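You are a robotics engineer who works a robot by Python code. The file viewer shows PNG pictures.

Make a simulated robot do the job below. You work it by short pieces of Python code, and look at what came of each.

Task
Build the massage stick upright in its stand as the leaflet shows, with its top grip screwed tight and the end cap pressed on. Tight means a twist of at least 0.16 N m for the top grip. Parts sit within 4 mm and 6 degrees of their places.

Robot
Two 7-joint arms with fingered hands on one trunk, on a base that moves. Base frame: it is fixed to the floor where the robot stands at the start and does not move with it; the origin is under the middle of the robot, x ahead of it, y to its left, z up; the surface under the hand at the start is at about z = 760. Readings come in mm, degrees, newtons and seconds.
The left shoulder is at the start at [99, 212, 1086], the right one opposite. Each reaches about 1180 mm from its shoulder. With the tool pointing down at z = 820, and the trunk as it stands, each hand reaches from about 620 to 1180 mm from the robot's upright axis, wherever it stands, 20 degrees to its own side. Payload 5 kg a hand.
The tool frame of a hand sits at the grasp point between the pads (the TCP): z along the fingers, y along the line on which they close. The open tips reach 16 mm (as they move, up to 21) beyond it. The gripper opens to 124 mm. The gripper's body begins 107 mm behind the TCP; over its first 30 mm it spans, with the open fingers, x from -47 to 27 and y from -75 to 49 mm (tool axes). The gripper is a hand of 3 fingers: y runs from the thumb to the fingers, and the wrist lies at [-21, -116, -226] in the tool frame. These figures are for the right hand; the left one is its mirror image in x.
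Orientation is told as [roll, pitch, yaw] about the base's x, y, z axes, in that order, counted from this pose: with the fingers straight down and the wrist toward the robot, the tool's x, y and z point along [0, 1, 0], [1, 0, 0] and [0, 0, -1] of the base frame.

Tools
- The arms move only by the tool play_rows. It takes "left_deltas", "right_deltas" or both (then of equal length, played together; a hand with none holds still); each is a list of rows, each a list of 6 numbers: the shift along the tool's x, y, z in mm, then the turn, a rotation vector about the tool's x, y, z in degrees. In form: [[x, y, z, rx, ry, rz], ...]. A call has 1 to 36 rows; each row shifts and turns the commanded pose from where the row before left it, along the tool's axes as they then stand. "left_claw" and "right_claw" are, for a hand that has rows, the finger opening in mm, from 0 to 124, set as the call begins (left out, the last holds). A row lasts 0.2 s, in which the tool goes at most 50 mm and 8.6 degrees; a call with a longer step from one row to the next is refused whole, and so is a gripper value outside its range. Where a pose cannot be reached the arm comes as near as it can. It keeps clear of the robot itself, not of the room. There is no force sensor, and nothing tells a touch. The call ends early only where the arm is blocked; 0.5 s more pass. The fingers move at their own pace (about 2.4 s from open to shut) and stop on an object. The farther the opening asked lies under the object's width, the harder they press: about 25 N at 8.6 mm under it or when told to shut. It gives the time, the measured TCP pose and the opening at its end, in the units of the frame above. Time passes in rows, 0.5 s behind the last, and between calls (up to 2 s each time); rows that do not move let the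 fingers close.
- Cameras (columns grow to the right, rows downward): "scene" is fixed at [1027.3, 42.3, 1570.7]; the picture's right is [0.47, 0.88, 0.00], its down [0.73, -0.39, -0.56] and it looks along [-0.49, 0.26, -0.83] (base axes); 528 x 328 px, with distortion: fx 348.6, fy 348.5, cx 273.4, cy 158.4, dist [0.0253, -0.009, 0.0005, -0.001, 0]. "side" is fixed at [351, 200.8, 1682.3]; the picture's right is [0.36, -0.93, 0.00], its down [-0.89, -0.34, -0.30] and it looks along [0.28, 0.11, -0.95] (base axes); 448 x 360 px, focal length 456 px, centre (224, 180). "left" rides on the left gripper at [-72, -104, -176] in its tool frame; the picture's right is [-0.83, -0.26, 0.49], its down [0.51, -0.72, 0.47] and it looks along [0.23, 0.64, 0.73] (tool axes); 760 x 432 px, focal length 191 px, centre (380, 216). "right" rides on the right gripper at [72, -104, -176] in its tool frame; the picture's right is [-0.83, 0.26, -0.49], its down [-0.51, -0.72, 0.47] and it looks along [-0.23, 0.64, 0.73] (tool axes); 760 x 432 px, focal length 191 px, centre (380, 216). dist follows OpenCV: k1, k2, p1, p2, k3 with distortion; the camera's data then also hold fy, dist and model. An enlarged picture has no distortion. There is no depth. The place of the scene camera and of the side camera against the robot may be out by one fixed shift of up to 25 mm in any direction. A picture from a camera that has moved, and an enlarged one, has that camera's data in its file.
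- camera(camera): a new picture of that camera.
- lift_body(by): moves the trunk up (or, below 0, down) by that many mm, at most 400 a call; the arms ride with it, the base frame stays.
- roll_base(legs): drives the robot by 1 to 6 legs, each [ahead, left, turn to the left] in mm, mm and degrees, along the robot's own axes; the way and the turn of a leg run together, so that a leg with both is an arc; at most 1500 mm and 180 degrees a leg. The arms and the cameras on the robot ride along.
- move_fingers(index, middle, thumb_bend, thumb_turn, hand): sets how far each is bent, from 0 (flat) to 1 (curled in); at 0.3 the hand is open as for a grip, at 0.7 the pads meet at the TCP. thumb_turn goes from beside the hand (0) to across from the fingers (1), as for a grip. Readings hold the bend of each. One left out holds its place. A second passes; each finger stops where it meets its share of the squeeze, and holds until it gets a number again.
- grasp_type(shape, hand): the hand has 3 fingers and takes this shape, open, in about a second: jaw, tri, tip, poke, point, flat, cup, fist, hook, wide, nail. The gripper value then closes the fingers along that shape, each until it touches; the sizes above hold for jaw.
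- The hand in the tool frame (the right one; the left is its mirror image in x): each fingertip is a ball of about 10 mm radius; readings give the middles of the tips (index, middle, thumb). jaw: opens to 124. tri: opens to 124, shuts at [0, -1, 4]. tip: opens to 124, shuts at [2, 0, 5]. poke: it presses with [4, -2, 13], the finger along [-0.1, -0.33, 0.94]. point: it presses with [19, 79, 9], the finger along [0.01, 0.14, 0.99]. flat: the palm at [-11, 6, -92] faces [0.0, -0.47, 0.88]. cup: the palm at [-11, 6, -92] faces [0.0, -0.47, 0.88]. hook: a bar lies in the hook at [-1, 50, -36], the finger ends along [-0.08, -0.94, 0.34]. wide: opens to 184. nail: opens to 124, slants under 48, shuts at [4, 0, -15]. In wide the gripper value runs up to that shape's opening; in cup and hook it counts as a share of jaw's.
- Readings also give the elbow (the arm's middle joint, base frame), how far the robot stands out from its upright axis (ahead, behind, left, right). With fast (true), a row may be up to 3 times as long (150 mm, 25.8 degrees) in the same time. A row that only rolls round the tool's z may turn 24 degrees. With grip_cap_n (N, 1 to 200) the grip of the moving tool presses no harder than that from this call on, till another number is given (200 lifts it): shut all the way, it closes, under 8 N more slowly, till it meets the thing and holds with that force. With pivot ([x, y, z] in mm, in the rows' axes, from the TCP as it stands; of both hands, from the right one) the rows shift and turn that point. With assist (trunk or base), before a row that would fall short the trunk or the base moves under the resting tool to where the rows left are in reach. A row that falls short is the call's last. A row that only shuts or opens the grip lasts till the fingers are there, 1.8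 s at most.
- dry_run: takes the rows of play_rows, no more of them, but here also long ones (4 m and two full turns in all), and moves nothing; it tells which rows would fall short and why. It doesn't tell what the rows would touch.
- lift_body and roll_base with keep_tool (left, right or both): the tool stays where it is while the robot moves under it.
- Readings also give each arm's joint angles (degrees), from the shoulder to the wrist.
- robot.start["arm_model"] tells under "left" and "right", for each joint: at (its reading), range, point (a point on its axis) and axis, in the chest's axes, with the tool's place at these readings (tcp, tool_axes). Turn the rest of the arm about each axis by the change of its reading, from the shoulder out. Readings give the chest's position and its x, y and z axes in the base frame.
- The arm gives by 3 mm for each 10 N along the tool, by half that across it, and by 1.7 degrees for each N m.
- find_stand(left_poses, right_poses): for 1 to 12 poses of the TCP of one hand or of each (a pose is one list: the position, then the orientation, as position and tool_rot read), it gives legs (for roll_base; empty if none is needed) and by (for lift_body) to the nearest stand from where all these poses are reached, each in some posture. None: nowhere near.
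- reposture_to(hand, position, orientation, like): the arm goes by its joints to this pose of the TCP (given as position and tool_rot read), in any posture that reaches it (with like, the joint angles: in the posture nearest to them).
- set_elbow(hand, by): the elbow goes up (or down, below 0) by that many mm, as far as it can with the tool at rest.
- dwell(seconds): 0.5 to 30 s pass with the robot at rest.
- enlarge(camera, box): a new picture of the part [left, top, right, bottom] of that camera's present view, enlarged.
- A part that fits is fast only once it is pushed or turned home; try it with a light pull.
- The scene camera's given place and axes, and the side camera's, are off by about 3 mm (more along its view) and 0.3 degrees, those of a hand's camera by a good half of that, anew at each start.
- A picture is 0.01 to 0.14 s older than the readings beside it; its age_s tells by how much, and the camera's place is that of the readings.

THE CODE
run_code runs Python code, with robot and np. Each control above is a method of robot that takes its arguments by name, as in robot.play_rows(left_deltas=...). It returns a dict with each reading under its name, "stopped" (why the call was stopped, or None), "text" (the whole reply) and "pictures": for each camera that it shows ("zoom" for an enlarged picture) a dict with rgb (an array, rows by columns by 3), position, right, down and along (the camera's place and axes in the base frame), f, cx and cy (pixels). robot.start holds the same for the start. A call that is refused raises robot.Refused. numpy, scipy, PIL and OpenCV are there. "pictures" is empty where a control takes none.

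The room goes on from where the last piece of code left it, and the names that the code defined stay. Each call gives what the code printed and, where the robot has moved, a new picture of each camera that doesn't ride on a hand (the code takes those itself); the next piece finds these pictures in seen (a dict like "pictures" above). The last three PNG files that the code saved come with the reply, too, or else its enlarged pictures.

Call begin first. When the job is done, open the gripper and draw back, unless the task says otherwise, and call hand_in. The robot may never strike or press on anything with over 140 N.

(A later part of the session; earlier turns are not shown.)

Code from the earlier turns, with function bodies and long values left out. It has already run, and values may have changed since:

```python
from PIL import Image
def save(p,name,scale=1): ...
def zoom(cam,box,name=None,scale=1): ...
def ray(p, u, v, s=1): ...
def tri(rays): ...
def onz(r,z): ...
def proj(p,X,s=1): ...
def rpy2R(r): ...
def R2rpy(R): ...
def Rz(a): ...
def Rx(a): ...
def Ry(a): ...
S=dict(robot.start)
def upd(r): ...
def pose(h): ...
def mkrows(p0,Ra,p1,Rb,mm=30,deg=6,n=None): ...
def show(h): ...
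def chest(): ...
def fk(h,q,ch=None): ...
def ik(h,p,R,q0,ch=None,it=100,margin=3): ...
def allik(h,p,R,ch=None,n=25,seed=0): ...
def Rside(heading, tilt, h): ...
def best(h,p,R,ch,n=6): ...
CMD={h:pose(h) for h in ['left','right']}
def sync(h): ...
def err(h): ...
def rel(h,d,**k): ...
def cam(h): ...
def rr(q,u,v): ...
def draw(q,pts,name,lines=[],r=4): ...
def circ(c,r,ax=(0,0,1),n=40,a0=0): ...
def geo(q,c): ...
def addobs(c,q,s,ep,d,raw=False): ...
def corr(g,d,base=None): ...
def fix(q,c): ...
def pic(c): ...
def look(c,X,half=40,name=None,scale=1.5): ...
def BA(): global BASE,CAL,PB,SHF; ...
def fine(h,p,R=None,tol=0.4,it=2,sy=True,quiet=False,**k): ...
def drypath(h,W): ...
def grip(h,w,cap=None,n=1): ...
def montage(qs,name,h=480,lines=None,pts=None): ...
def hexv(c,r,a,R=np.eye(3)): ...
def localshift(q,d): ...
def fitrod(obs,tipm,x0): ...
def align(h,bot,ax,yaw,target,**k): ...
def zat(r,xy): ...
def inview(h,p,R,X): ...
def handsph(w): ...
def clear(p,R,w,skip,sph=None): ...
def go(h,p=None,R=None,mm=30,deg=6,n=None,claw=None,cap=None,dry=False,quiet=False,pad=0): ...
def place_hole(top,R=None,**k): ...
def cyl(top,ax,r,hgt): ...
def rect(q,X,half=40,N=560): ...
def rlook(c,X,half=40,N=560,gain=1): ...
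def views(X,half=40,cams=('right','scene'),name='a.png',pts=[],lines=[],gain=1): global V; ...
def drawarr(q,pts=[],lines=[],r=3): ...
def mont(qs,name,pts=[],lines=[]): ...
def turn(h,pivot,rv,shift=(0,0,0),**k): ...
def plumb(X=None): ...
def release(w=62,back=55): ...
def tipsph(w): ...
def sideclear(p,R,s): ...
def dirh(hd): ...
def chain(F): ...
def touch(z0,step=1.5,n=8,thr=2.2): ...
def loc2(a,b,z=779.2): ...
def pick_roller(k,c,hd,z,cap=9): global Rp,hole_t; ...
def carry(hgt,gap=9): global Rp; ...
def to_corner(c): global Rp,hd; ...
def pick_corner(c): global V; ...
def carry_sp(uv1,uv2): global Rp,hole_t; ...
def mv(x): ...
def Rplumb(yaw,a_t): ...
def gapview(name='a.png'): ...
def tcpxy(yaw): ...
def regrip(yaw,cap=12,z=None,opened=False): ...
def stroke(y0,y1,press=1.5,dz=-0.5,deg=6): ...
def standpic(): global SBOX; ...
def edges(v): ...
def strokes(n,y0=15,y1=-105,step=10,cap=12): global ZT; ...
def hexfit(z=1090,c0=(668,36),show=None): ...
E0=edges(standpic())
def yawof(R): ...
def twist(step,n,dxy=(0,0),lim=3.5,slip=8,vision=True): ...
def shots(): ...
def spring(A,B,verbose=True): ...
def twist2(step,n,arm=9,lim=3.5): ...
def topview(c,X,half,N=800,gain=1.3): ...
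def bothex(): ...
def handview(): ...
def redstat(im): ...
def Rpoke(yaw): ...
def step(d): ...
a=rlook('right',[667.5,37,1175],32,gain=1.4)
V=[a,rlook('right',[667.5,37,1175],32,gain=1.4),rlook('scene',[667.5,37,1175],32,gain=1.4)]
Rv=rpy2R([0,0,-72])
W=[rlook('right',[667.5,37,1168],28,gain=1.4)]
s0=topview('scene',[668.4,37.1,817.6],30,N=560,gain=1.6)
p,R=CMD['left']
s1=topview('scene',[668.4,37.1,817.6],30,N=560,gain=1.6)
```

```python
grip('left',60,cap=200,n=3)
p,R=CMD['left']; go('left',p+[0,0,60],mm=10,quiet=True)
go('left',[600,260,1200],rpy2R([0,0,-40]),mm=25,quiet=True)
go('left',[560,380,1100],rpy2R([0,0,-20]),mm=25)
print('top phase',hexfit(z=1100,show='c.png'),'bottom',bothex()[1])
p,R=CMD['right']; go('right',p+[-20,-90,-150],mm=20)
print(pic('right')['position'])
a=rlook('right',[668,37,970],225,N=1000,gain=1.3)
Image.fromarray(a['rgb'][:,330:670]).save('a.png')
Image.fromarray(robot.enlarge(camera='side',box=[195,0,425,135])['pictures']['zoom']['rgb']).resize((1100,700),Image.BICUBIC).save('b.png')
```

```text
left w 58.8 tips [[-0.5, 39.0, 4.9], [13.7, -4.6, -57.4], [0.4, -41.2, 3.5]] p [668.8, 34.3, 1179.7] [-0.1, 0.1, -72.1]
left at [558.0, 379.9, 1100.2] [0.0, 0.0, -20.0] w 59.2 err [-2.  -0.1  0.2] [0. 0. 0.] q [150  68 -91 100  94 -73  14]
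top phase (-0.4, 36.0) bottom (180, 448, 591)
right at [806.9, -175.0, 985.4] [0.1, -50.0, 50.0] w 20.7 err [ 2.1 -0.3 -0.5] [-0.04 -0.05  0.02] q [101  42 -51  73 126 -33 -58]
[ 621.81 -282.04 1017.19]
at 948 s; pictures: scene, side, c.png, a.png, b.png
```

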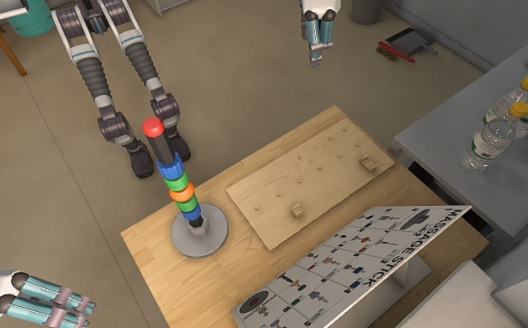

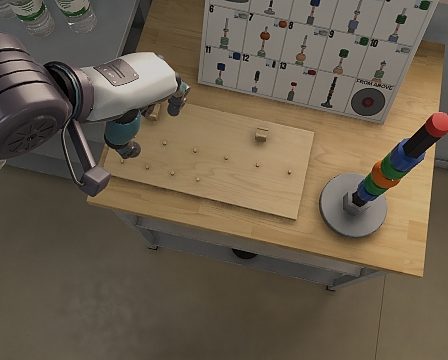

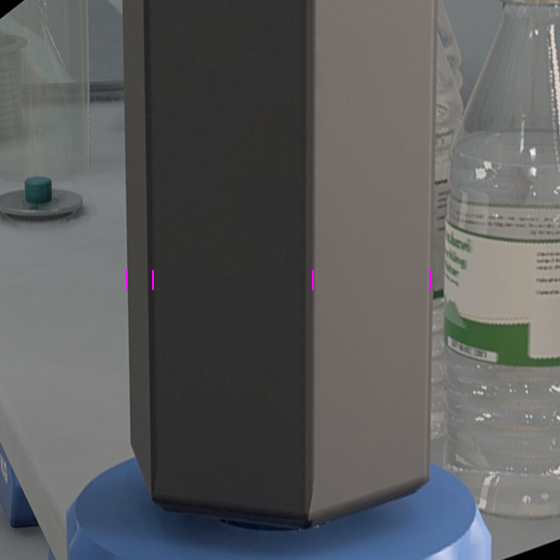

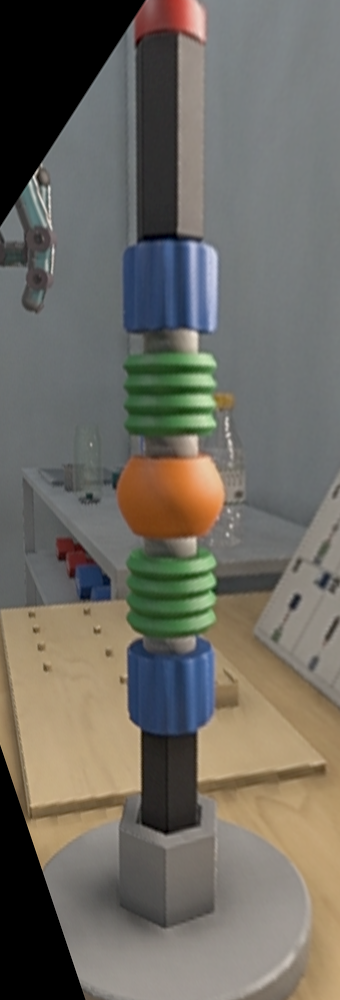

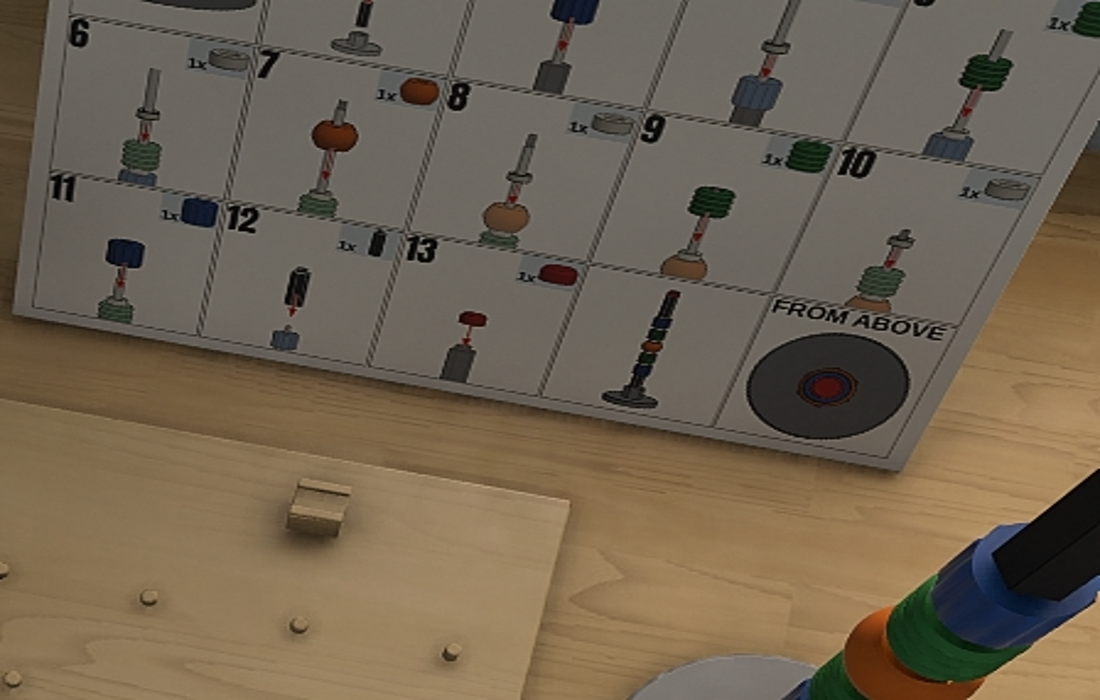

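```python
p,R=CMD['right']; go('right',p+[-60,-70,20],mm=20,claw=110)
go('left',[520,400,1120],mm=20,claw=110)
upd(robot.dwell(seconds=3))
print(edges(standpic())-E0)
views([668,37,960],240,cams=('scene','side'),name='a.png',gain=1.2)
```

```text
right at [745.7, -245.6, 1005.5] [0.1, -50.0, 50.0] w 106.3 err [ 0.9 -0.9 -0.4] [-0.04 -0.05  0.02] q [ 97  52 -47  82 129 -34 -56]
left at [518.2, 399.7, 1120.7] [0.1, -0.2, -20.1] w 108.2 err [-1.8 -0.3  0.7] [ 0.03 -0.22 -0.1 ] q [149  72 -86 103  95 -78  13]
[-0.07  0.05]
mm/px 0.8571428571428571
at 954 s; pictures: scene, side, a.png
```

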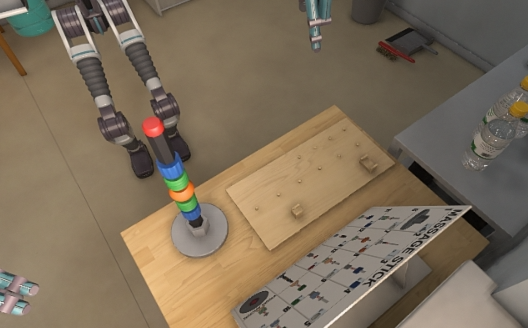

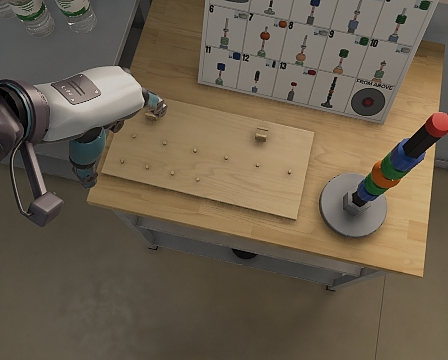

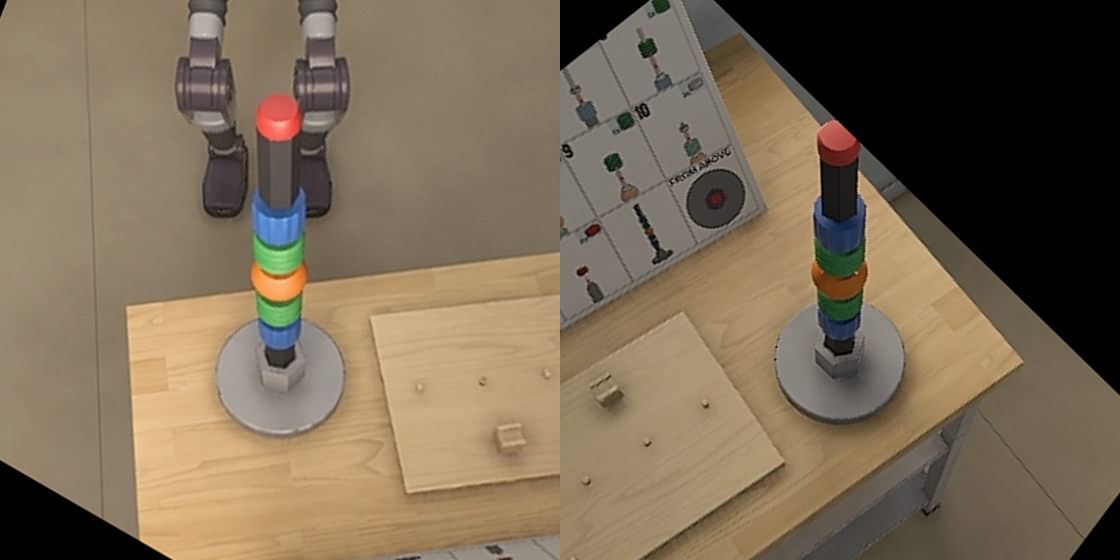

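Request:
hand_in()

```text
Handed in.
```

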